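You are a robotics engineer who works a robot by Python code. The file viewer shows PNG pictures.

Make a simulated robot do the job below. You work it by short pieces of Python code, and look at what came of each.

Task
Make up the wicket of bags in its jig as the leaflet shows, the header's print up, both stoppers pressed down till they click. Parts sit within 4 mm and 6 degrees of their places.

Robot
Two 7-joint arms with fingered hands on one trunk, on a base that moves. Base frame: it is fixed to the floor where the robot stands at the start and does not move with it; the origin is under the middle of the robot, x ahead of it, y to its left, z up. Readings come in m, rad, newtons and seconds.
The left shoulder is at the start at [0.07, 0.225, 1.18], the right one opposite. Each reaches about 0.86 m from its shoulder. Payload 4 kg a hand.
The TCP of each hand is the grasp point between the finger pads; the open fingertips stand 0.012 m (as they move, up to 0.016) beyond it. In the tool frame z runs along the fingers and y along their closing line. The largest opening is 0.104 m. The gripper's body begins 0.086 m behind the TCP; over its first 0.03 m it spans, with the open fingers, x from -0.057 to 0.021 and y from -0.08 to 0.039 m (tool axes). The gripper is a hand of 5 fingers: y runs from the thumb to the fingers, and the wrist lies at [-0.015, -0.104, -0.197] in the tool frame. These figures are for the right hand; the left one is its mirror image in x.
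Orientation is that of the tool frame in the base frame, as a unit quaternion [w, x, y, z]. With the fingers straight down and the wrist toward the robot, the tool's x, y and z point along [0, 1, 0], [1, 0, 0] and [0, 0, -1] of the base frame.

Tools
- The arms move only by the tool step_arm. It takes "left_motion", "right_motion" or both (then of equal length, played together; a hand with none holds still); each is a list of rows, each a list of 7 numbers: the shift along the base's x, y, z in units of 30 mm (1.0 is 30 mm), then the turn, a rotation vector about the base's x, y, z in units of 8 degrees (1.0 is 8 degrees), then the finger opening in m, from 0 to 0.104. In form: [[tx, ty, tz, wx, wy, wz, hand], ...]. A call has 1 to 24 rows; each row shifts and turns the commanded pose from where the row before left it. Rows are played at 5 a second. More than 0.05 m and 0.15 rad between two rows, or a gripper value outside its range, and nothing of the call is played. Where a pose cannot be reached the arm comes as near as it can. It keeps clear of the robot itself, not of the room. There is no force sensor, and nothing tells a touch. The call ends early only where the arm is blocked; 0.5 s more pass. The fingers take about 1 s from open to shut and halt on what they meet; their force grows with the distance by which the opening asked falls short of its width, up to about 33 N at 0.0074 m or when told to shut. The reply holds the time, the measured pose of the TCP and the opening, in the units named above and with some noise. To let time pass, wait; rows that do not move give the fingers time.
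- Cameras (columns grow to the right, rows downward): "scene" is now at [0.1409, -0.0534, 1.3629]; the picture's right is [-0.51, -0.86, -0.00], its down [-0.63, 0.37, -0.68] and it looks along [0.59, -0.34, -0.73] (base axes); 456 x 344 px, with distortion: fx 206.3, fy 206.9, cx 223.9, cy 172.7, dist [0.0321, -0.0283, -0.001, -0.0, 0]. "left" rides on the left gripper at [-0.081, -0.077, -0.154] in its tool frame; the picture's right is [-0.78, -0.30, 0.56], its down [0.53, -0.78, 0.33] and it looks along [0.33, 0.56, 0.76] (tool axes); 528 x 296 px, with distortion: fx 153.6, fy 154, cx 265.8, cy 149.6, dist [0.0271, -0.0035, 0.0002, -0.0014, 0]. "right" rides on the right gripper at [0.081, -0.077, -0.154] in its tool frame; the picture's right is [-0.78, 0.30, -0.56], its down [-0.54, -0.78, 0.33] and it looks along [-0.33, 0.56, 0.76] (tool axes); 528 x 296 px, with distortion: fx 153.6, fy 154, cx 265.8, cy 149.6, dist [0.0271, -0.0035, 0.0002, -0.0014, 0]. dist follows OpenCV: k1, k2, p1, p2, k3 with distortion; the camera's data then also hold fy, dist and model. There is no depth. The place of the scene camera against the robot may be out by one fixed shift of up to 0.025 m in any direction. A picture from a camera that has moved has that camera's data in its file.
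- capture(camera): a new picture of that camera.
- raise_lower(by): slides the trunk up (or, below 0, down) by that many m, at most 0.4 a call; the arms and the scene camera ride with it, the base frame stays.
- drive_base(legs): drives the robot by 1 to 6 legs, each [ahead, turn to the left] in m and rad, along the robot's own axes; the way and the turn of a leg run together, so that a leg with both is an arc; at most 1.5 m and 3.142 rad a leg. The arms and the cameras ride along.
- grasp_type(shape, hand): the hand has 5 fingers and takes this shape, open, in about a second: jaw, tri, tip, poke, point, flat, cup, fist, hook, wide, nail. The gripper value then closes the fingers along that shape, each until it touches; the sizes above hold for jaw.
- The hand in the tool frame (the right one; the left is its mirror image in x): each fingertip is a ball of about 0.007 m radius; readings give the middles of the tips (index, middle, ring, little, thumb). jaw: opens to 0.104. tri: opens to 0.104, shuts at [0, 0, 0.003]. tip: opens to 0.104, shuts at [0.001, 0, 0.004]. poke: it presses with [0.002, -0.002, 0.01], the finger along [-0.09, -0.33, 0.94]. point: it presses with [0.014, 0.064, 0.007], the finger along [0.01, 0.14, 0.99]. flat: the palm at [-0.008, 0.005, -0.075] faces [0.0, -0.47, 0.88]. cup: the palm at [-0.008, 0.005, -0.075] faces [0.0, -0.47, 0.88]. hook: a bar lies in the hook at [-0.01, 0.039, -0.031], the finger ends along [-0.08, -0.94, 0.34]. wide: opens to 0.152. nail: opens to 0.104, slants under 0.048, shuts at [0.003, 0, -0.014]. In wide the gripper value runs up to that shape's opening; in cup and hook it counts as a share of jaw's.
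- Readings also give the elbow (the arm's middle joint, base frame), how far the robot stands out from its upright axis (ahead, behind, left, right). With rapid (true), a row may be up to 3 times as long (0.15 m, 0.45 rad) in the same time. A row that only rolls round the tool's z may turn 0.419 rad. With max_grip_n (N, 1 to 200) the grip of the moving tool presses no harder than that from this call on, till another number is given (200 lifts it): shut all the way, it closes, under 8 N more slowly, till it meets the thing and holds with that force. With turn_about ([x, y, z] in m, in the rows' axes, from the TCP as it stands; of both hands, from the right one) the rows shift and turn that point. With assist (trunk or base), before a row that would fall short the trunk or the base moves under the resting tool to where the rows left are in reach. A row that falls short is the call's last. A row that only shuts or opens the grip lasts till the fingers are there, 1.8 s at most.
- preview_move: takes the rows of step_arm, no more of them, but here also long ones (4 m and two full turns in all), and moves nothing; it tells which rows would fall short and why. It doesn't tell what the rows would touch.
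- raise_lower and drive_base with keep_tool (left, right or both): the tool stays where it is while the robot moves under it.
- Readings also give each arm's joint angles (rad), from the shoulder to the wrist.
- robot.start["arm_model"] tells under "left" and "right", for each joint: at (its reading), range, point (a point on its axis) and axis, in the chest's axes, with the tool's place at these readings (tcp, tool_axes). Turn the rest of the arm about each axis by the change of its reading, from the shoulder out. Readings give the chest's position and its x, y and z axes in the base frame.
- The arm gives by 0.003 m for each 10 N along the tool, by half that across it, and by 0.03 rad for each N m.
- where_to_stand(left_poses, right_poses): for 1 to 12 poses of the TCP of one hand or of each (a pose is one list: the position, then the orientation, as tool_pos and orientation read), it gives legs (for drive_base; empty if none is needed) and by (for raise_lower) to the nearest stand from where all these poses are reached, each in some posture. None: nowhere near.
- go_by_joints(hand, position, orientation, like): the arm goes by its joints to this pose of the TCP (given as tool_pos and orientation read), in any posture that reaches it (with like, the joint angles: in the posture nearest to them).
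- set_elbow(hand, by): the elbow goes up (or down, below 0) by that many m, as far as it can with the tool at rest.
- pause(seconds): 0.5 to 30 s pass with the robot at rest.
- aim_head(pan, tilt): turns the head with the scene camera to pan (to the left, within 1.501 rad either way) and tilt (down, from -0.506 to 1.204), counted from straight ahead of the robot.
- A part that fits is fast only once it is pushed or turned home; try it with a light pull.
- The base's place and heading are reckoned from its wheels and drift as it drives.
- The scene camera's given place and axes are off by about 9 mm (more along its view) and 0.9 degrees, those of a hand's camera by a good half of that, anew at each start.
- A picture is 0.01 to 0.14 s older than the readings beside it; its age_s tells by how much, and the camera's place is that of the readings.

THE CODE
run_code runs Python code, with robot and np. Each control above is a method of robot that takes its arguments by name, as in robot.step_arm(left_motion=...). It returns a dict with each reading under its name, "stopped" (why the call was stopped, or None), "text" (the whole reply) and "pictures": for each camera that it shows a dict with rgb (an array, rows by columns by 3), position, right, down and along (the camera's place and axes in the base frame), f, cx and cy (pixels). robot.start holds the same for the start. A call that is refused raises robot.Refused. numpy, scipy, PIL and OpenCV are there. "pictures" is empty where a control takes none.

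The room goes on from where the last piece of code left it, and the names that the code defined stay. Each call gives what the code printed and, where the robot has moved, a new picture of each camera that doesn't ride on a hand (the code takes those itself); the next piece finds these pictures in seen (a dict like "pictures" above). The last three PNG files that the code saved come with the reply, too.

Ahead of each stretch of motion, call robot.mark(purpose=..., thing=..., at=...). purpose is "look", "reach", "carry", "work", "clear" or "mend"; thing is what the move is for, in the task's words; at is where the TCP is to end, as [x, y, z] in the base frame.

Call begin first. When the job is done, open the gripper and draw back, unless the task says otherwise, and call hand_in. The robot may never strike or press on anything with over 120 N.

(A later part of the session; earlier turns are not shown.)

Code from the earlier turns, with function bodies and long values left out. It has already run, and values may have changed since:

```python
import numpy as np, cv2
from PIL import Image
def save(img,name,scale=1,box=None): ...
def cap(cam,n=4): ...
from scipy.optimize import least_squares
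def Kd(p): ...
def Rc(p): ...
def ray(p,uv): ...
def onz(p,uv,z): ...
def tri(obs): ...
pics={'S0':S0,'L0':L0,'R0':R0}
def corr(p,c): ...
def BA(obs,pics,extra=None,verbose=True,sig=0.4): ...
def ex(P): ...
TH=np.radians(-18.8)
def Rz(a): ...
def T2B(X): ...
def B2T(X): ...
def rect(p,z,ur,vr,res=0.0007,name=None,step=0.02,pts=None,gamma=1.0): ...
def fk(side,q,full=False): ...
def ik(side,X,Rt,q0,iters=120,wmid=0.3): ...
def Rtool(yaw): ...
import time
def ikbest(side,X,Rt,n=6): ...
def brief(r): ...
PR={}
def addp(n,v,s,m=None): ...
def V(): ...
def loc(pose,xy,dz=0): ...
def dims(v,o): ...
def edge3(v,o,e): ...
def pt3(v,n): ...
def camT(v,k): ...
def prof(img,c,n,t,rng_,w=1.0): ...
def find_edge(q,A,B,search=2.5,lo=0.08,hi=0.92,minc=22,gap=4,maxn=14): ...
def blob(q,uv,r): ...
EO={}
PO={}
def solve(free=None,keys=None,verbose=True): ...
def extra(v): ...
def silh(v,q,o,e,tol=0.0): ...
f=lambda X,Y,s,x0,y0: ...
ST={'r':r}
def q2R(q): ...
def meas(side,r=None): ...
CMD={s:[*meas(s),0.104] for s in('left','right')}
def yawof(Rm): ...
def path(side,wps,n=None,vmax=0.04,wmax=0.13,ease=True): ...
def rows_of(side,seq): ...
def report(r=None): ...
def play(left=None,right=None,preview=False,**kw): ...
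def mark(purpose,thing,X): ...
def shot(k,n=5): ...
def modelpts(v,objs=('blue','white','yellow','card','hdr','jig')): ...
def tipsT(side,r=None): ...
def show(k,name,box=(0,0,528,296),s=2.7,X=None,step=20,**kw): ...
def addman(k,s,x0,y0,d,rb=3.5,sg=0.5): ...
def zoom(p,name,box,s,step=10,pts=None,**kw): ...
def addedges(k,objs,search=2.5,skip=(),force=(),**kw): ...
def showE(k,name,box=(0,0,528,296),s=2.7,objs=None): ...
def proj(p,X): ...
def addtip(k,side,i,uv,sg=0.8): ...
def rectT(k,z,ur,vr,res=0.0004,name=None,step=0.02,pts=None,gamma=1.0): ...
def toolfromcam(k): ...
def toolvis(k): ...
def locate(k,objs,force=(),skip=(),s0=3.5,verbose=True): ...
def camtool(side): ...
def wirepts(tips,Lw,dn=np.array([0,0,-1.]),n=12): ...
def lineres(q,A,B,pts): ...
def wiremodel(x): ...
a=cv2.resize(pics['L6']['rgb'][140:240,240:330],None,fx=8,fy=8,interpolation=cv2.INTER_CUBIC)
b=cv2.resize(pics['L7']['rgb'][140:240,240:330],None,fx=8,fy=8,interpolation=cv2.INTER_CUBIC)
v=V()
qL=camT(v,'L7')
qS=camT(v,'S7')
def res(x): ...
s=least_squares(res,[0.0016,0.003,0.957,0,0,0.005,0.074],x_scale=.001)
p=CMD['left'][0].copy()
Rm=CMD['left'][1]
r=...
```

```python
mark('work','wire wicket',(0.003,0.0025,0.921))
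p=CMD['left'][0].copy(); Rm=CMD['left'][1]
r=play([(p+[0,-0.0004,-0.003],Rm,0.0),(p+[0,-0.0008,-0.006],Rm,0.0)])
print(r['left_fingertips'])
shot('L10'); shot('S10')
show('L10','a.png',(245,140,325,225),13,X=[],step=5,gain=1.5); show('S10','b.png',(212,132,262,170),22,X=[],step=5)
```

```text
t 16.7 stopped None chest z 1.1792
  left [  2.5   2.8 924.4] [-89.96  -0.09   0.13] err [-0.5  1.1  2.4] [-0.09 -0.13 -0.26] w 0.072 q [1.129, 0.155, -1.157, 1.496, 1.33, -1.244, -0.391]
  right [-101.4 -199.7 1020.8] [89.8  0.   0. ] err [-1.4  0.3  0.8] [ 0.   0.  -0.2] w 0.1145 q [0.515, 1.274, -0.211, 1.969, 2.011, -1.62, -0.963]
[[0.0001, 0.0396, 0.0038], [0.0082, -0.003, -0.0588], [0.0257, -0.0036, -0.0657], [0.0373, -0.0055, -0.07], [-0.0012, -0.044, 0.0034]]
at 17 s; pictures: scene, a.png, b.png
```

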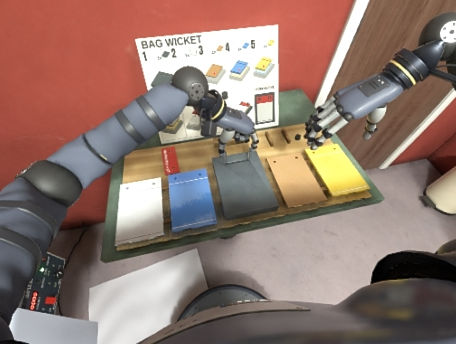

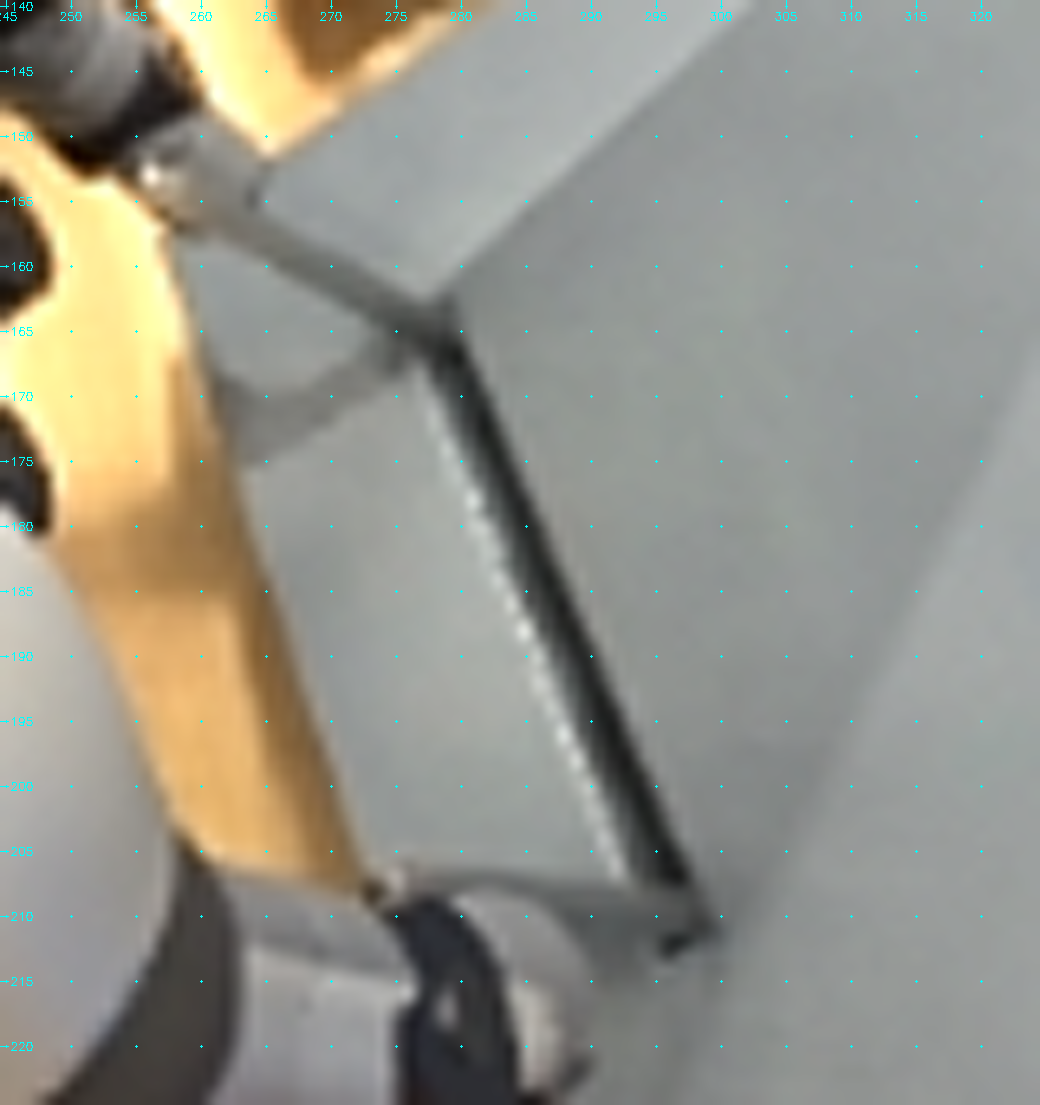

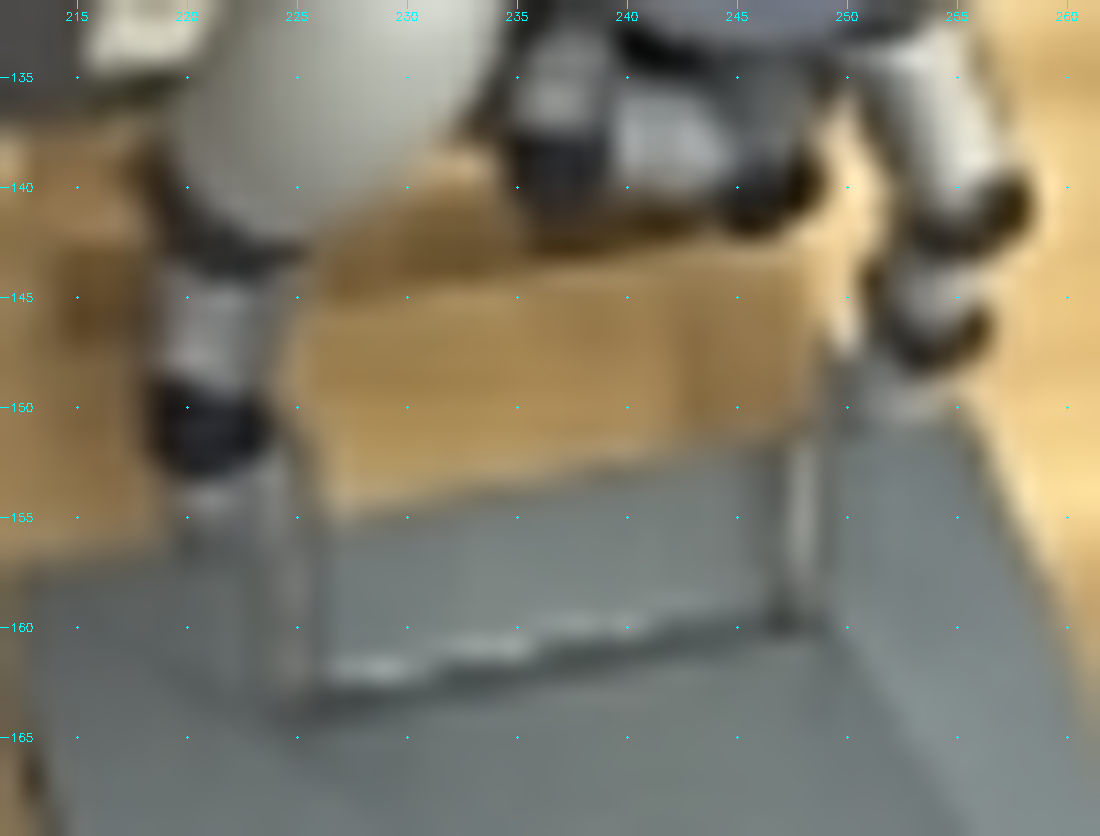

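```python
p=CMD['left'][0].copy(); Rm=CMD['left'][1]
mark('clear','wire wicket',(0.02,0.2,0.985))
sl=[(p+[0,0,0.002],Rm,0.088),(p+[0,0,0.003],Rm,0.094),(p+[0,0,0.018],Rm,0.098),(p+[0,0.002,0.042],Rm,0.104)]
r=play(sl)
mark('reach','backing card',(-0.084,-0.1462,0.8655))
sl=path('left',[((0.006,0.04,0.985),None,0.104),((0.02,0.20,0.985),None,0.104)])
sr=path('right',[((-0.086,-0.152,0.94),Rtool(90.4),0.114),((-0.084,-0.1462,0.889),None,0.114)],n=len(sl))
r=play(sl,sr)
shot('L11'); shot('S11'); shot('R11')
show('L11','a.png'); show('R11','b.png'); show('S11','c.png',(180,110,340,230),8,step=10)
```

```text
t 17.9 stopped None chest z 1.1795
  left [-1.000e-01  3.900e+00  9.647e+02] [-9.007e+01  2.300e-01 -4.000e-02] err [-3.1  0.2  0.7] [ 0.23  0.04 -0.37] w 0.095 q [1.19, 0.152, -1.119, 1.527, 1.367, -1.309, -0.342]
  right [ -99.7 -199.3 1019.7] [8.98e+01 2.00e-02 1.10e-01] err [ 0.3  0.7 -0.3] [-0.02  0.11 -0.2 ] w 0.1145 q [0.515, 1.274, -0.211, 1.969, 2.011, -1.621, -0.963]
t 19.9 stopped None chest z 1.1796
  left [ 18.5 200.5 984.5] [-9.007e+01  1.300e-01  9.000e-02] err [-1.5  0.5 -0.5] [ 0.13 -0.09 -0.37] w 0.0964 q [1.119, 0.613, -0.929, 1.719, 1.609, -1.438, -0.597]
  right [ -83.4 -143.8  889.8] [90.5  0.   0. ] err [0.6 2.4 0.8] [0.  0.  0.1] w 0.1145 q [0.377, 1.082, -0.396, 1.972, 1.709, -1.421, -1.021]
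at 24 s; pictures: scene, a.png, b.png, c.png
```

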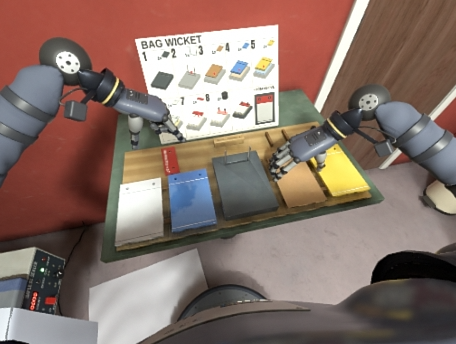

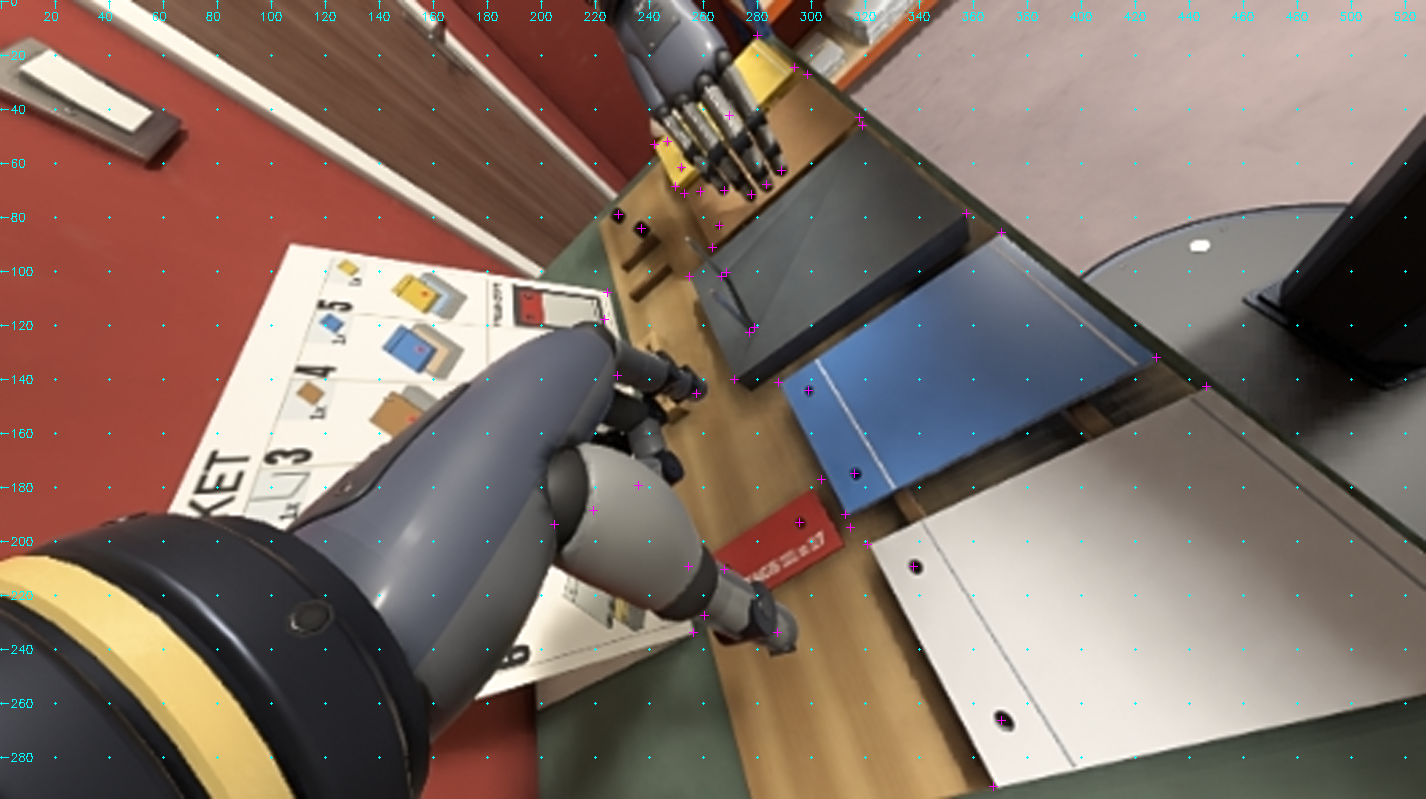

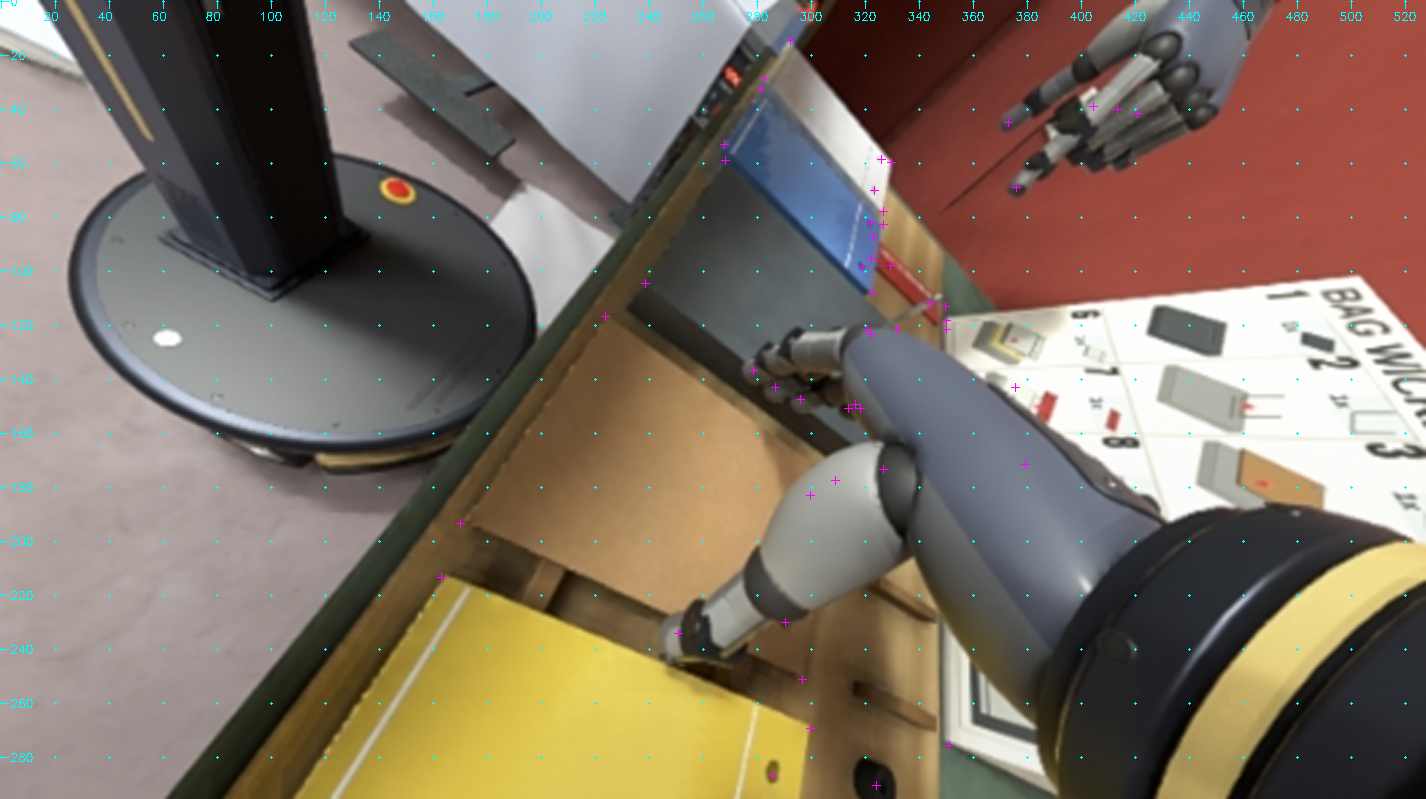

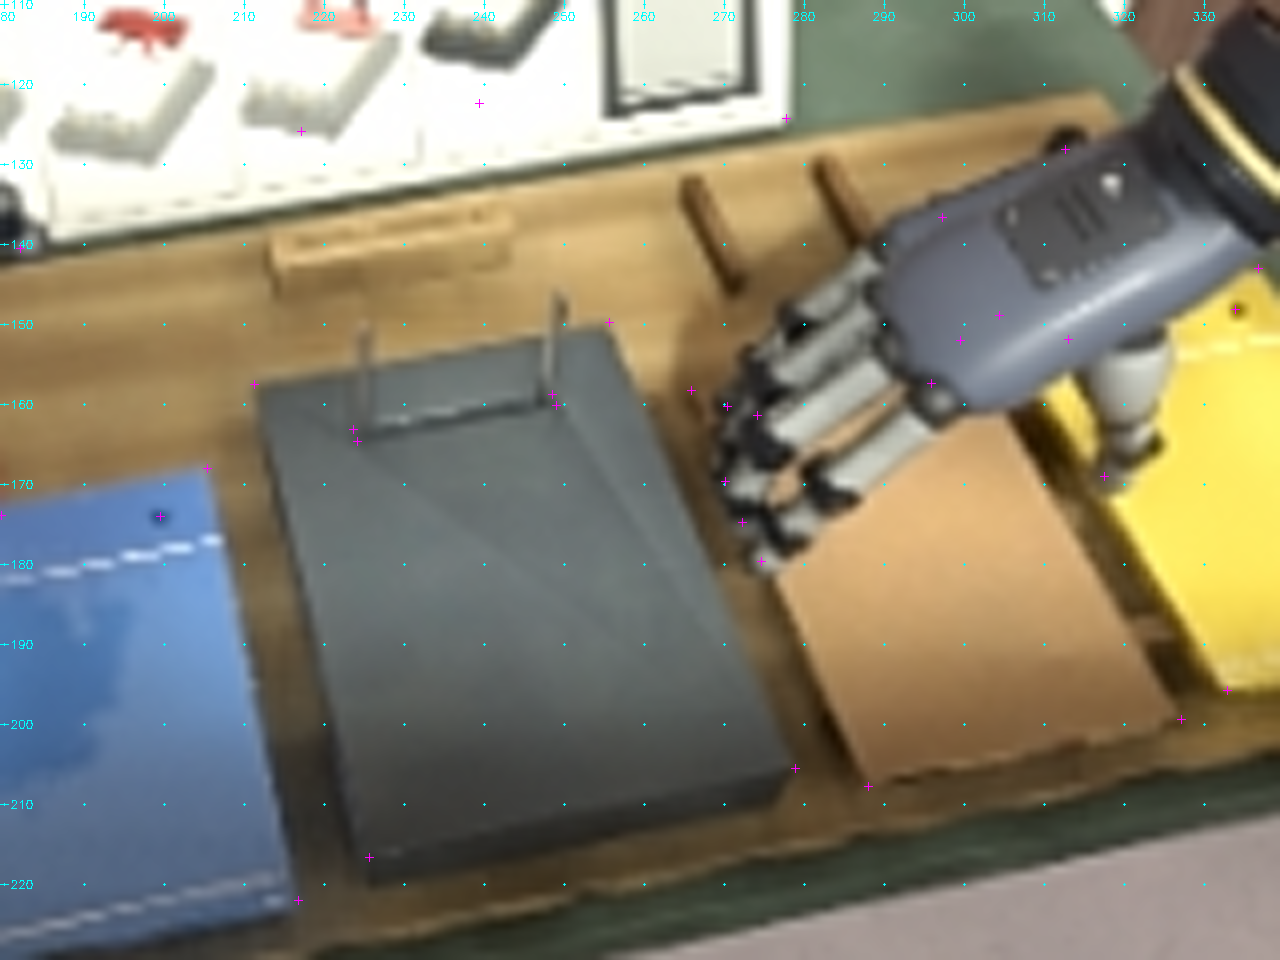

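```python
def toolv(v,k):
    side={'L':'left','R':'right'}[k[0]]; p=corr(pics[k],v['j'+k]); Rct,tct=camtool(side)
    Rt=Rc(p)@Rct.T; return B2T(p['position']-Rt@tct),Rz(TH).T@Rt
_pt3=pt3
def pt3(v,n):
    if n.startswith('T:'):
        _,k,i=n.split(':'); p,Rm=toolv(v,k); return p+Rm@np.array(pics[k]['rd'][{'L':'left','R':'right'}[k[0]]+'_fingertips'][int(i)])
    return _pt3(v,n)
for k in PO:
    for n in list(PO[k]):
        if n.startswith('f_2_'):
            PO[k]['T:%s2:%s'%(n[4].upper(),n[5])]=PO[k].pop(n)
for n in [n for n in PR if n.startswith('f_')]: del PR[n]
for n in list(PO['R2']):
    if n.startswith('T:'): del PO['R2'][n]
del PO['L5']['tR']
PR['hdrD'][0][:]=[0.0175,-0.0245,0.055,0.035]; PR['hdrD'][1][:]=PR['hdrD'][0]; EO['L0'].pop(('hdr','L'),None)
locate('L11',('jig','blue','white'),verbose=False,s0=2.5)
locate('R11',('jig','card','yellow'),verbose=False,s0=3,skip=[('jig','F'),('jig','L'),('card','F')],force=[('jig','R')])
locate('S11',('jig','blue','white'),verbose=False,s0=2)
showE('R11','a.png',(90,90,350,296),5); show('L11','b.png',(235,50,305,150),12,step=5,gain=1.4);show('R11','c.png',(235,100,365,260),7,step=10,gain=1.3)
```

```text
cost 34.6 n 122
cost 22.2 n 129
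L11 tool [ 18.8 197.6 986.3] [-90.08   0.23  -0.1 ]
cost 29.0 n 93
cost 17.3 n 89
R11 tool [ -85.1 -146.3  891.4] [ 9.035e+01  1.300e-01 -5.000e-02]
cost 1.4 n 80
cost 1.4 n 80
at 24 s; pictures: a.png, b.png, c.png
```

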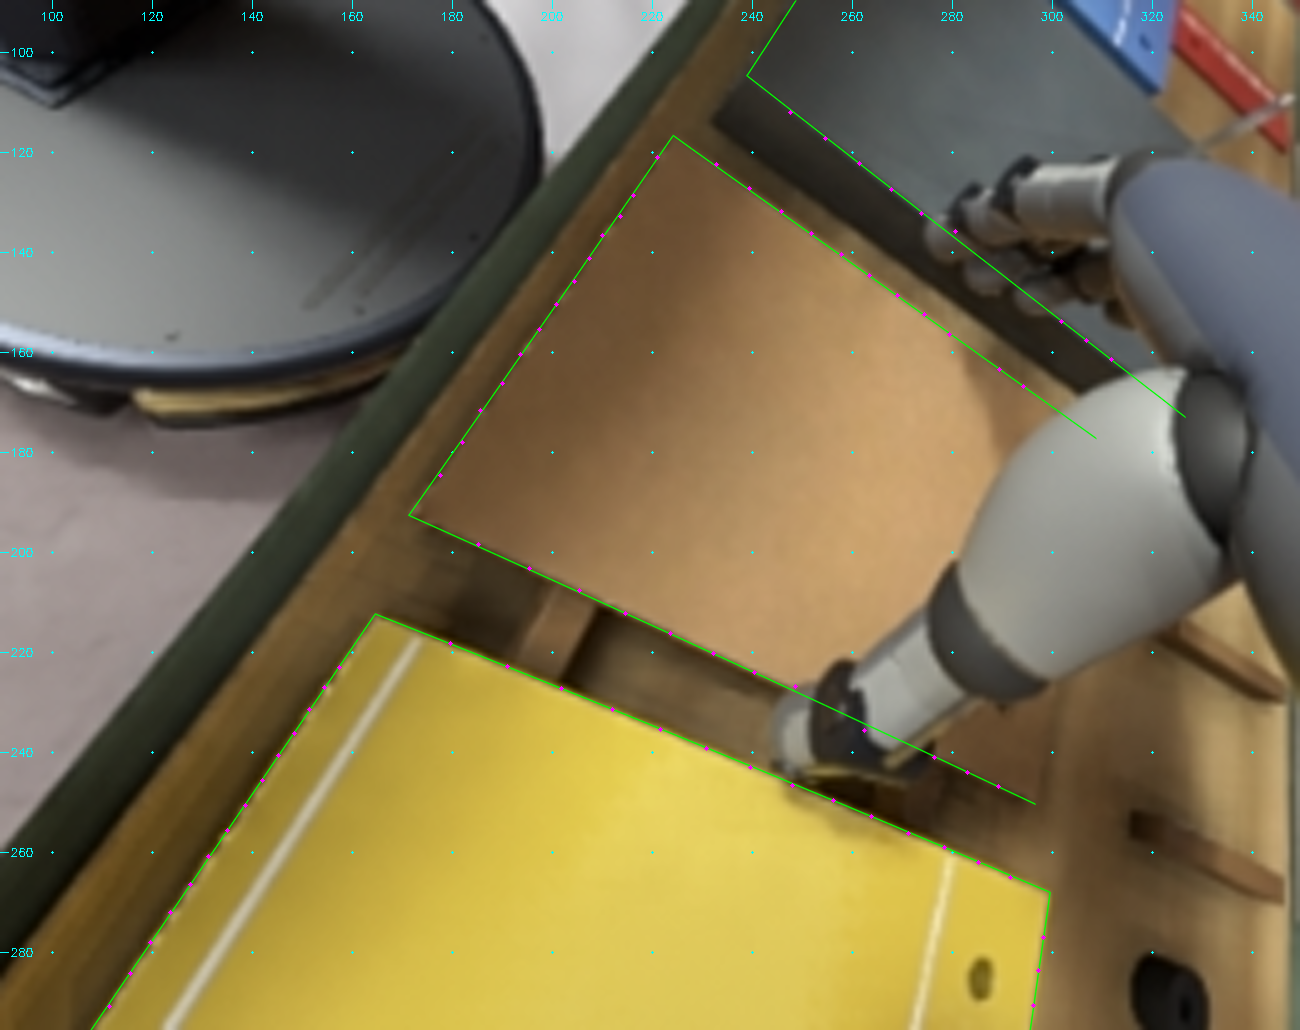

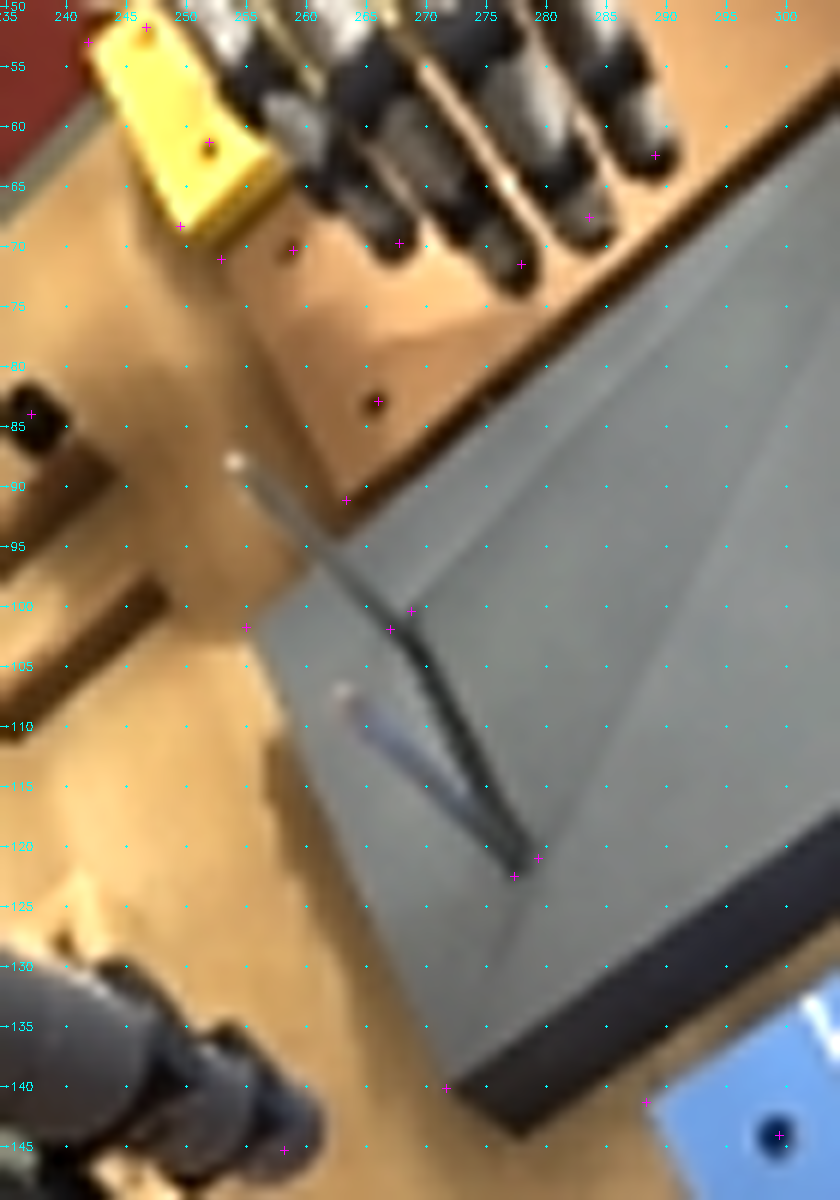

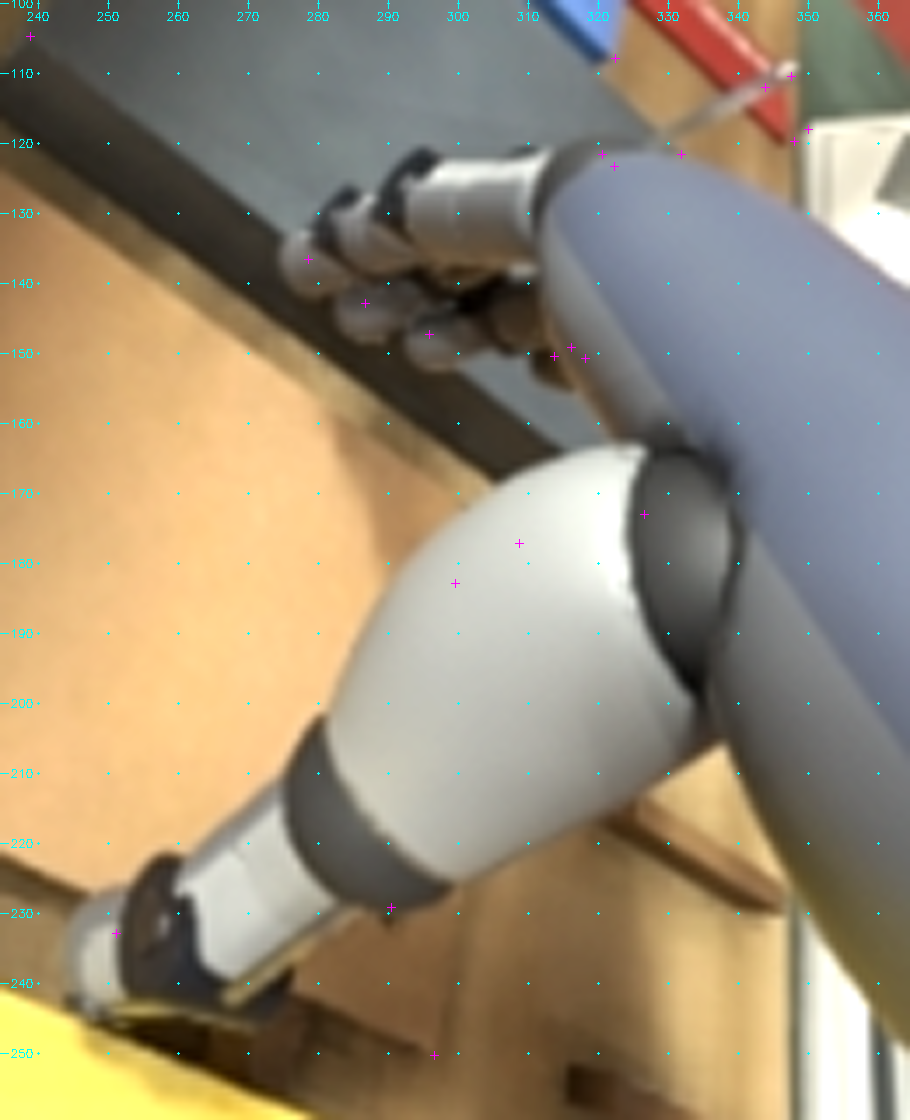

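```python
addp('wL',[0.002,0.0377,0.934],.1); addp('wR',[0.002,-0.0323,0.934],.1)
def po(k,d,sg=0.5):
    for n,uv in d.items(): PO.setdefault(k,{})[n]=(np.array(uv,float),sg)
po('R11',{'T:R11:0':(279.3,137),'T:R11:1':(287.3,143.7),'T:R11:2':(297,147.7),'T:R11:4':(251.3,234.5)},0.9)
po('L11',{'T:L11:0':(257.3,143.8),'T:R11:0':(288.2,61.5),'T:R11:1':(282.8,67.7),'T:R11:2':(276.9,71.4)},0.9)
po('L11',{'wL':(263.2,107.0),'wR':(253.9,87.9)},0.35); po('R11',{'wL':(347.2,109.2)},0.5); po('S11',{'wL':(225,150.2),'wR':(249.4,146)},0.5)
po('S11',{'T:R11:0':(275,179.3),'T:R11:4':(318.3,168.6)},0.8)
def autoholes(k,names,r,sg=0.35):
    v=V(); q=camT(v,k)
    for n in names: PO.setdefault(k,{})[n]=(blob(pics[k],proj(q,pt3(v,n))[0],r),sg)
autoholes('L11',['card.L','yellow.L'],2.2); autoholes('L11',['blue.R','blue.L','hdr.R'],3.5); autoholes('L11',['white.R','white.L'],6)
autoholes('R11',['yellow.L'],6); autoholes('L7',['card.L','card.R','yellow.L','yellow.R'],2.8); autoholes('L7',['blue.R'],7)
for k in pics:
    if 'j'+k in PR: PR['j'+k][2][:]=([.0008]*3+[.002]*3) if k[0]!='S' else ([.0005]*3+[.001]*3)
def extra(v): return np.array([(v['blue'][2]-v['white'][2])/.0002,(v['blue'][2]-v['yellow'][2])/.0002,(v['tL'][2]-v['tR'][2])/.0003,(np.linalg.norm(v['tL']-v['tR'])-0.07)/.0003,(v['wL'][2]-v['wR'][2])/.0003,(np.linalg.norm(v['wL']-v['wR'])-0.07)/.0003])
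for k in ('S6','S7','L6','L3'): EO.pop(k,None); PO.pop(k,None)
t=time.time(); solve(free=[n for n in PR if n[0]!='j' or n.startswith('jig') or n[1:] in EO]); print(time.time()-t)
v=V(); p,Rm=toolv(v,'R11'); print(np.round(p*1000,1),yawof(Rm)); 
for i in range(5): print(i,np.round(pt3(v,'T:R11:%d'%i)*1000,1))
for o in('card','yellow','jig'): print(o,np.round(loc(v[o],[(-0.084-v[o][0],dims(v,o)[2]),(-0.084-v[o][0],dims(v,o)[3])])*1000,1))
```

```text
S0 blueF:0.1/0.0 blueL:0.1/0.1 blueR:-0.0/0.1 whiteF:-0.1/0.1 whiteL:-0.0/0.0 yellowF:-0.1/0.1 yellowR:-0.0/0.0 cardR:-0.1/0.0 jigF:0.1/0.1 jigL:-0.1/0.5 jigR:0.1/0.1 blue.L:(-0.1,-0.0) blue.R:(-0.3,0.0) card.L:(-0.0,-0.1) card.R:(0.0,-0.1) yellow.L:(0.0,-0.1) yellow.R:(0.1,-0.2) s1:(-0.1,-0.0) s2:(0.0,-0.1) tL:(-0.0,-0.8) tR:(0.2,0.1) lfL:(0.1,0.1) lfR:(-0.0,-0.2)
L0 blueF:-0.0/0.1 blueN:-0.1/0.2 blueL:0.0/0.1 blueR:0.0/0.1 whiteF:-0.1/0.1 whiteN:-0.0/0.2 whiteL:-0.0/0.5 hdrF:-0.0/0.1 hdrN:0.0/0.1 jigF:-0.1/0.1 jigN:0.1/0.0 slotF:0.2/0.1 slotN:0.0/0.1 slotL:-0.2/0.0 slotR:-0.1/0.0 blue.L:(-0.1,0.0) blue.R:(-0.0,-0.2) white.L:(-0.1,0.0) white.R:(-0.2,-0.1) hdr.L:(-0.1,-0.2) hdr.R:(0.1,0.2) tL:(0.4,0.3) tR:(-0.2,0.3) lfL:(-0.1,0.1)
R0 blueF:-0.1/0.1 blueL:-0.0/0.1 whiteF:-0.1/0.1 yellowF:-0.1/0.0 yellowR:0.0/0.1 cardN:0.0/0.1 cardL:0.0/0.1 cardR:0.0/0.1 jigF:0.1/0.0 jigL:-0.1/0.1 blue.L:(-0.1,-0.2) blue.R:(0.2,-0.1) white.L:(-0.0,-0.1) white.R:(0.0,-0.0) card.L:(-0.0,-0.1) card.R:(0.0,-0.0) yellow.L:(-0.3,-0.4) yellow.R:(0.0,-0.1) s1:(0.4,0.0) s2:(0.3,0.0) tL:(0.3,-0.2) tR:(0.1,0.1) lfL:(0.2,0.4) lfR:(-0.6,0.3) hdr.R:(0.9,-0.1)
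S1 blueF:-0.1/0.1 blueL:-0.0/0.1 blueR:-0.1/0.1 whiteF:0.0/0.1 whiteL:-0.0/0.1 yellowF:-0.4/0.3 yellowR:-0.0/0.1 cardR:-0.0/0.1 jigF:0.1/0.1 jigR:0.0/0.1 white.L:(0.4,-0.3) white.R:(-0.1,0.0) blue.L:(-0.2,-0.0) blue.R:(0.2,-0.3) card.L:(0.1,-0.2) card.R:(-0.1,-0.1) yellow.L:(0.1,-0.2) yellow.R:(-0.2,-0.2) hdr.L:(0.3,0.1) hdr.R:(-0.2,0.3) s1:(0.1,-0.1) s2:(0.1,0.1) tL:(-0.3,-0.1) tR:(0.3,-0.3) lfL:(-0.0,-0.4) lfR:(-0.0,-0.0)
L1 blueL:-0.1/0.0 cardF:0.1/0.0 cardL:-0.0/0.1 jigF:-0.1/0.2 jigL:0.0/0.1 jigR:-0.0/0.1 slotF:-0.0/0.0 slotN:0.0/0.1 slotL:0.1/0.0 slotR:0.2/0.0 blue.L:(-0.1,-0.1) blue.R:(-0.0,0.0) card.L:(0.2,0.0) hdr.R:(-0.1,0.0) tL:(0.2,-0.1) tR:(0.4,0.2) lfL:(-0.1,0.2) lfR:(0.0,-0.5)
R1 blueF:0.1/0.1 yellowF:0.1/0.0 yellowL:-0.2/0.0 yellowR:-0.4/0.1 cardF:0.2/0.0 cardN:0.1/0.3 cardL:0.1/0.1 cardR:0.1/0.1 jigF:-0.2/0.1 jigL:-0.0/0.1 blue.R:(-0.2,-0.3) card.L:(-0.0,0.1) card.R:(0.0,-0.1) yellow.L:(0.1,0.2) yellow.R:(0.3,0.1) s1:(0.1,0.2) s2:(0.3,0.4) tL:(0.3,-0.1) tR:(0.4,-0.3) lfR:(-0.1,0.0)
L2 blueF:0.0/0.2 cardF:-0.0/0.1 cardN:0.2/0.1 cardR:-0.1/0.1 yellowF:-0.2/0.1 yellowN:-0.9/0.7 yellowR:0.1/0.2 jigF:0.1/0.1 jigN:-0.1/0.1 jigL:0.0/0.2 jigR:0.0/0.1 slotF:0.0/0.0 slotN:-0.0/0.1 slotL:0.1/0.0 slotR:-0.0/0.0 blueR:0.1/0.2 cardL:-0.0/0.1 blue.R:(0.3,0.3) card.L:(0.1,-0.1) card.R:(0.1,-0.0) yellow.L:(0.1,-0.3) yellow.R:(-0.1,-0.3) s1:(0.5,0.2) s2:(0.5,0.3) tL:(0.4,0.6) tR:(-0.1,0.1) T:L2:0:(0.2,0.3) T:L2:4:(-0.9,-0.4)
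R2 cardF:0.1/0.1 cardN:0.2/0.3 cardL:-0.0/0.0 cardR:-0.1/0.1 yellowF:-0.1/0.3 yellowN:-0.1/0.3 yellowL:-0.0/0.2 yellowR:0.0/0.1 card.L:(-0.1,0.1) card.R:(-0.1,-0.0) yellow.R:(-0.0,-0.2) s1:(0.0,-0.2) s2:(0.5,-0.2) lfR:(-0.1,-0.3)
S2 blueF:-0.1/0.1 blueL:0.0/0.1 blueR:-0.1/0.1 whiteF:-0.0/0.1 whiteL:0.0/0.1 jigF:0.1/0.1 jigR:-0.0/0.1 card.L:(0.0,-0.2) card.R:(-0.2,-0.1) blue.L:(-0.1,0.1) blue.R:(0.0,-0.2) yellow.R:(-0.0,-0.2) T:R2:4:(0.5,-0.6) T:R2:0:(-0.2,-0.1) T:R2:1:(0.1,0.3) T:L2:4:(0.1,0.3)
L5 jigF:0.2/0.4 jigN:0.0/0.1 jigL:0.2/0.1 jigR:-0.0/0.1 slotF:-0.1/0.0 slotN:0.0/0.1 slotL:-0.0/0.0 slotR:0.0/0.0 cardF:0.0/0.1 cardL:0.0/0.1 cardR:0.0/0.0 blueR:0.2/0.3
L7 jigF:-0.1/0.4 jigN:0.1/0.1 jigL:-0.1/0.2 jigR:0.0/0.1 slotL:-0.1/0.0 cardF:-0.2/0.1 cardN:-0.4/0.2 cardL:-0.1/0.1 cardR:0.0/0.1 blueF:0.0/0.1 blueR:-0.1/0.3 card.L:(0.1,-0.1) card.R:(0.1,-0.1) yellow.L:(0.0,-0.3) yellow.R:(-0.2,-0.3) blue.R:(-0.1,0.2)
L11 jigF:-0.0/0.1 jigN:-1.5/0.0 jigR:-0.0/0.1 blueF:0.1/0.0 blueN:0.2/0.0 blueR:-0.0/0.0 whiteF:0.1/0.0 whiteN:-0.0/0.1 whiteL:-0.0/0.1 whiteR:-0.0/0.0 T:L11:0:(-0.3,0.2) T:R11:0:(0.4,0.1) T:R11:1:(0.3,-1.0) T:R11:2:(0.6,-0.7) wL:(0.2,0.2) wR:(-0.2,-0.2) card.L:(0.3,-0.4) yellow.L:(0.0,-0.5) blue.R:(0.2,0.0) blue.L:(-0.0,-0.1) hdr.R:(-0.0,-0.0) white.R:(-0.1,-0.1) white.L:(-0.0,0.3)
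S11 jigF:0.1/0.1 jigR:0.0/0.1 blueF:-0.1/0.1 blueL:0.0/0.1 blueR:-0.0/0.1 whiteF:0.0/0.1 whiteL:0.0/0.1 wL:(-0.0,0.4) wR:(0.2,0.0) T:R11:0:(0.2,-0.0) T:R11:4:(-0.0,0.1)
R11 jigN:-0.6/0.6 jigR:0.0/0.4 cardN:0.3/0.3 cardL:-0.0/0.1 cardR:0.0/0.4 yellowF:0.1/0.1 yellowN:-0.1/0.2 yellowL:0.0/0.1 T:R11:0:(-0.5,-0.1) T:R11:1:(-0.3,-0.5) T:R11:2:(-0.8,-0.0) T:R11:4:(-0.1,0.2) wL:(0.2,0.1) yellow.L:(0.1,-0.1)
cL [-2.  -1.6  3.2 -6.3 -1.4  4.1] +- [0.6 0.6 0.8 1.8 1.6 1.9]
cR [ -5.2   0.1  -1.8  -3.5   2.2 -10. ] +- [0.7 0.7 0.7 2.1 2.  2. ]
cS0 [ -9.   21.3 -22.7   3.8  -1.2  10.3] +- [2.6 4.1 1.3 5.2 3.3 2.2]
cS [ -8.9  19.3 -21.1   0.6  -0.2  11.7] +- [1.5 2.1 1.  3.3 2.2 1.8]
base0 [0.6 0.1 0.1] +- [1.  1.  1.8]
jig [  2.    2.5 877.6   2.8] +- [0.5 0.5 0.9 2.3]
jigD [  32.1 -162.6   69.8] +- [0.1 0.3 0.1]
slotD [38.1  2.9] +- [0.1 0.1]
packD [  17.4 -152.8   55.1   35. ] +- [0.1 0.3 0.1 0.1]
blue [-14.6 151.4 872.    4.8] +- [0.7 0.5 0.9 2.5]
white [-18.7 282.3 872.1   3.9] +- [0.9 0.7 0.9 2.7]
yellow [  -8.6 -273.3  872.1    4.1] +- [0.7 0.6 0.9 2.7]
card [ -14.  -146.3  867.7    4.1] +- [0.6 0.5 0.9 2.5]
hdr [   73.8   195.5   855.4 -1496. ] +- [0.9 0.7 1.3 7.4]
hdrD [ 17.1 -20.3  55.   35. ] +- [0.5 0.6 3.  3. ]
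board [  0.  -0. 860.  -0.] +- [ 0.  0. 10. 30.]
boardD [ 138. -175.  335. -335.] +- [20. 20. 20. 20.]
tL [109.3  37.9 929.4] +- [0.9 0.7 1.1]
tR [109.6 -32.  929.4] +- [0.8 0.7 1.1]
lfL [159.5 225.9 843.9] +- [2.2 1.5 2.8]
lfR [ 162.1 -195.1  845.2] +- [1.5 1.2 1.9]
s1 [  76.4 -228.8  857.5] +- [1.6 1.1 1.9]
s2 [ 103.8 -298.1  857.1] +- [1.9 1.3 2.2]
wL [  1.7  37.3 935.3] +- [0.9 0.9 1.1]
wR [  3.1 -32.6 935.2] +- [1.  0.9 1.1]
cost 152.3 n 1867
124.47109699249268
[ -84.2 -145.4  891.2] [ 9.035e+01  1.000e-01 -6.000e-02]
0 [-90.3 -81.5 890.8]
1 [-73.7 -81.2 890.7]
2 [-57.8 -79.9 893.9]
3 [-41.2 -82.8 914.4]
4 [ -83.6 -209.5  892.6]
card [[ -84.2  -91.6  867.7]
 [ -83.8 -201.7  867.7]]
yellow [[ -84.2 -218.5  872.1]
 [ -83.8 -328.6  872.1]]
jig [[-84.2  72.1 877.6]
 [-83.8 -67.4 877.6]]
at 24 s; pictures: none, as the robot has not moved
```

```python
mark('reach','backing card',(-0.084,-0.1467,0.8635))
p=CMD['right'][0].copy(); Rm=CMD['right'][1]
r=play(right=[(p+[0,-0.0005,-0.007],Rm,0.114),(p+[0,-0.0005,-0.015],Rm,0.114),(p+[0,-0.0005,-0.022],Rm,0.114),(p+[0,-0.0005,-0.026],Rm,0.114)])
print(r['right_fingertips'])
shot('R12'); shot('S12')
locate('R12',('jig','card','yellow'),verbose=True,s0=3,skip=[('jig','F'),('jig','L'),('card','F'),('jig','N')],force=[('jig','R')])
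showE('R12','a.png',(90,90,350,296),5); show('S12','b.png',(250,130,350,220),12,step=10)
```

```text
t 25.9 stopped None chest z 1.1802
  left [ 17.2 201.8 985.4] [-9.007e+01  1.300e-01  9.000e-02] err [-2.8  1.8  0.4] [ 0.13 -0.09 -0.37] w 0.0964 q [1.119, 0.611, -0.93, 1.717, 1.607, -1.438, -0.595]
  right [ -84.1 -144.4  872.6] [90.26  2.   -0.56] err [-0.1  2.3  9.6] [-2.   -0.57 -0.13] w 0.1149 q [0.36, 1.07, -0.422, 1.963, 1.649, -1.4, -1.033]
[[0.0057, 0.0639, 0.0002], [-0.0109, 0.0641, 0.0004], [-0.0268, 0.0653, -0.0028], [-0.0434, 0.0623, -0.0233], [0.0005, -0.0668, -0.0026]]
cost 27.8 n 91
R12 jigR:-0.0/0.8 cardN:0.0/0.2 cardL:-0.1/0.1 cardR:0.1/0.3 yellowF:0.1/0.0 yellowN:0.0/0.1 yellowL:0.1/0.2
cost 13.1 n 88
R12 tool [ -84.2 -145.8  872.2] [90.27  2.2  -0.41]
at 29 s; pictures: scene, a.png, b.png
```

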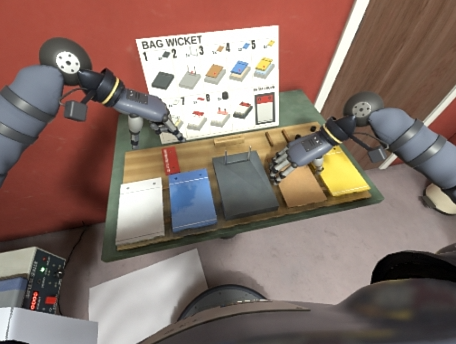

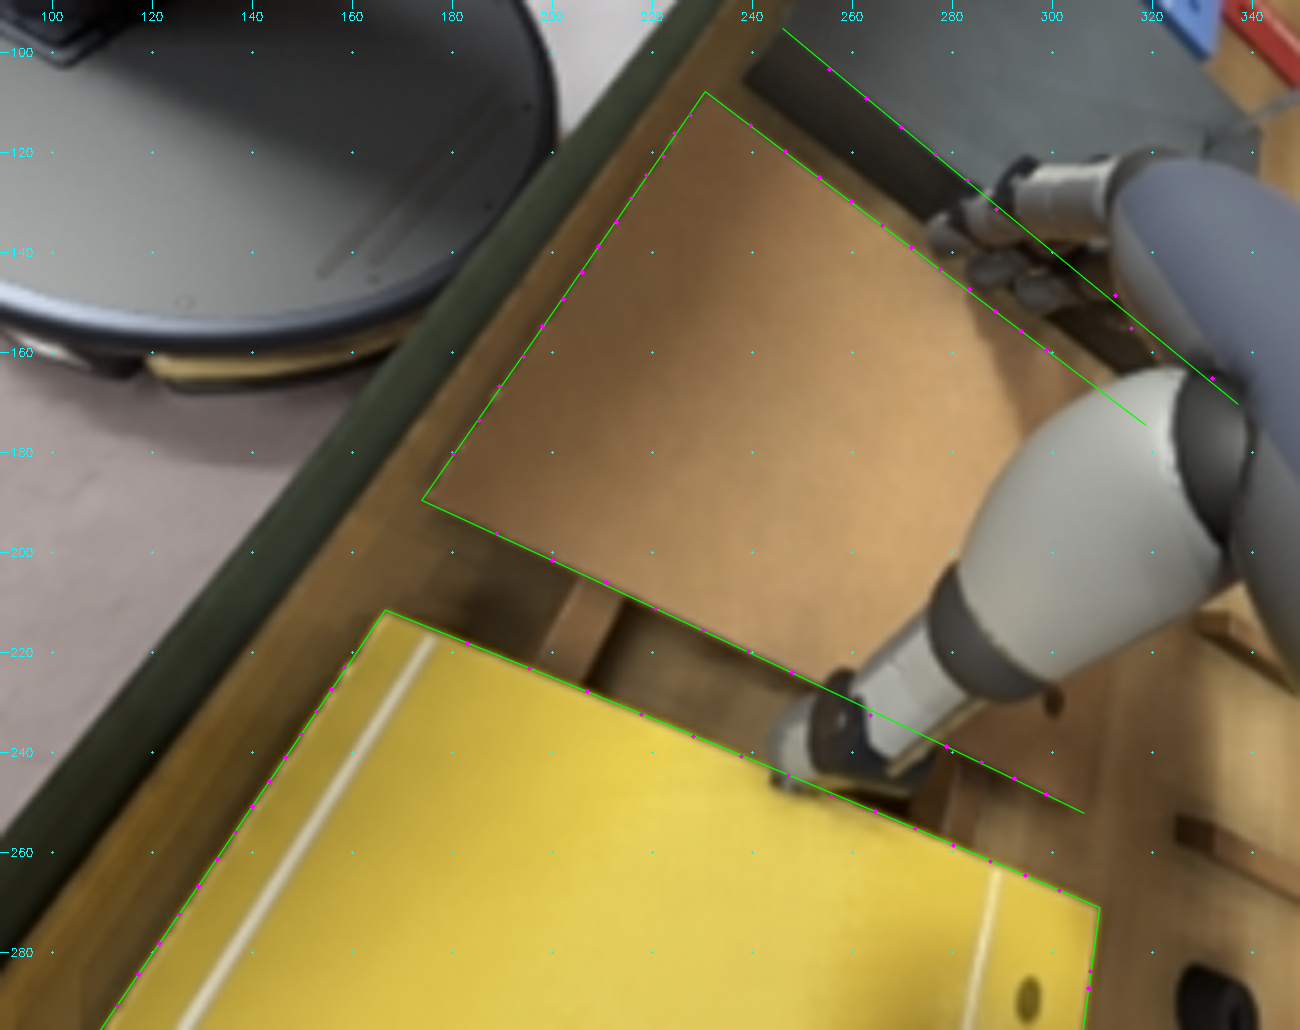

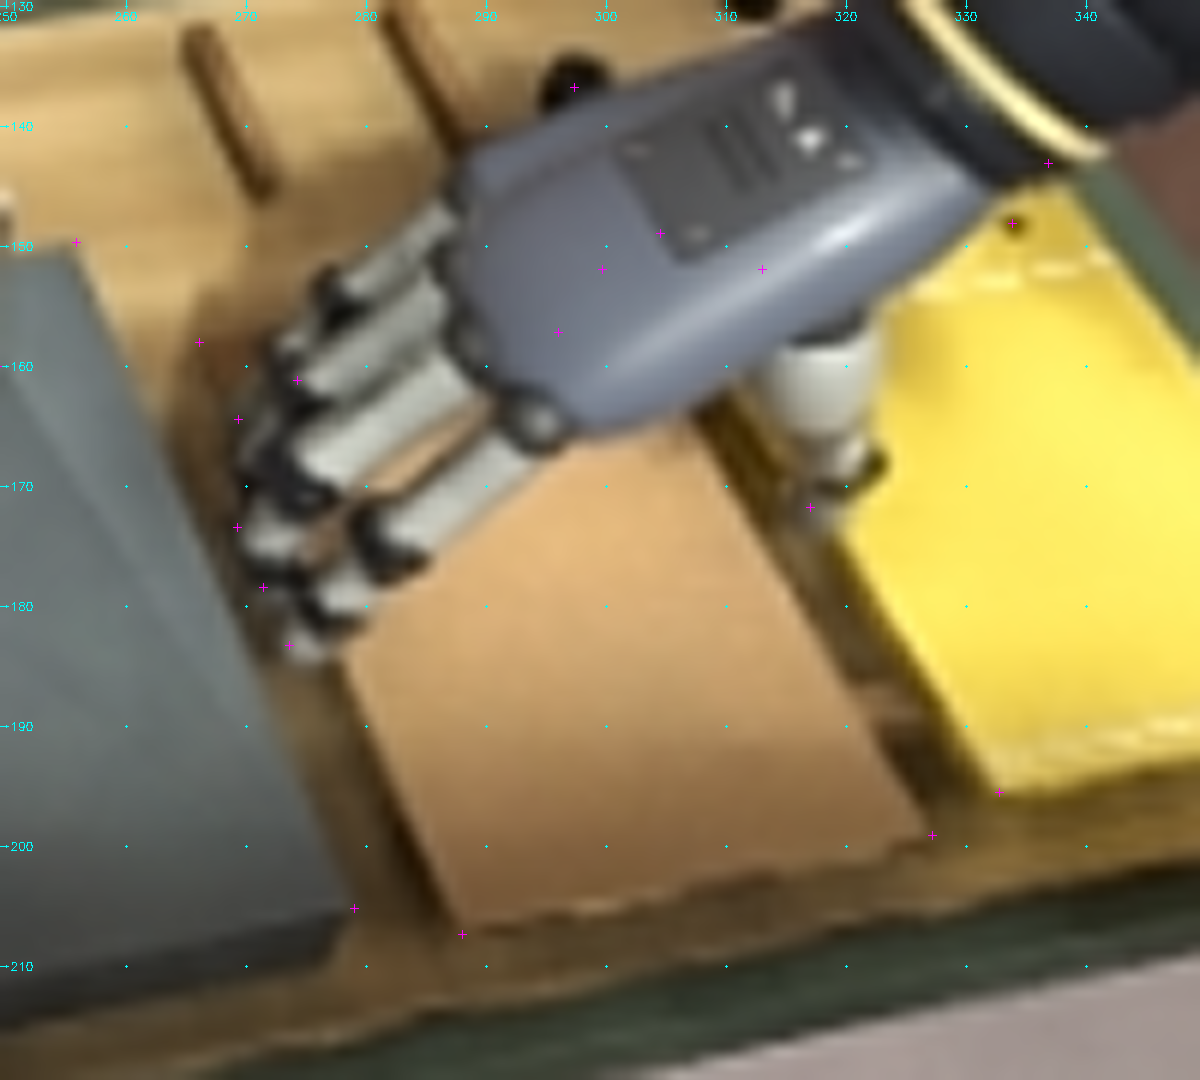

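```python
mark('mend','backing card',(-0.084,-0.146,0.870))
p=CMD['right'][0].copy(); Rm=CMD['right'][1]
P_=lambda dv,z:np.array([p[0],p[1]+dv,z])
r=play(right=[(P_(0,0.870),Rm,0.114),(P_(0.0005,0.877),Rm,0.114),(P_(0.001,0.877),Rm,0.1105),(P_(0.001,0.877),Rm,0.1105),(P_(0.001,0.873),Rm,0.1105),(P_(0.001,0.8695),Rm,0.1105)])
print(r['right_fingertips'])
shot('R13')
locate('R13',('jig','card','yellow'),verbose=True,s0=3,skip=[('jig','F'),('jig','L'),('card','F'),('jig','N')],force=[('jig','R')])
v=V()
for i in range(5): print(i,np.round(pt3(v,'T:R13:%d'%i)*1000,1))
showE('R13','a.png',(190,110,330,270),8)
```

```text
t 30.6 stopped None chest z 1.1802
  left [ 18.5 199.8 984.9] [-9.007e+01  2.300e-01 -4.000e-02] err [-1.5 -0.2 -0.1] [ 0.23  0.04 -0.37] w 0.0964 q [1.121, 0.611, -0.93, 1.717, 1.609, -1.44, -0.595]
  right [ -83.9 -145.2  869.7] [90.16  0.    0.  ] err [0.1 0.5 0.2] [ 0.    0.   -0.24] w 0.1088 q [0.342, 1.072, -0.408, 1.953, 1.682, -1.391, -1.056]
[[0.0055, 0.0621, 0.0008], [-0.0105, 0.0616, 0.0031], [-0.0268, 0.0632, -0.0021], [-0.0426, 0.0602, -0.0218], [0.0003, -0.0634, 0.0005]]
cost 36.2 n 89
R13 jigR:-0.0/0.6 cardN:0.1/0.2 cardL:-0.1/0.5 cardR:0.1/0.4 yellowF:0.0/0.0 yellowN:-0.0/0.1 yellowL:0.1/0.1
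cost 12.7 n 86
R13 tool [ -84.8 -145.9  871.3] [ 9.04e+01  2.00e-01 -6.00e-02]
0 [-90.7 -83.8 870.3]
1 [-74.7 -84.2 868. ]
2 [-58.4 -82.5 873.2]
3 [-42.6 -85.3 893. ]
4 [ -84.6 -209.3  871.1]
at 32 s; pictures: scene, a.png
```

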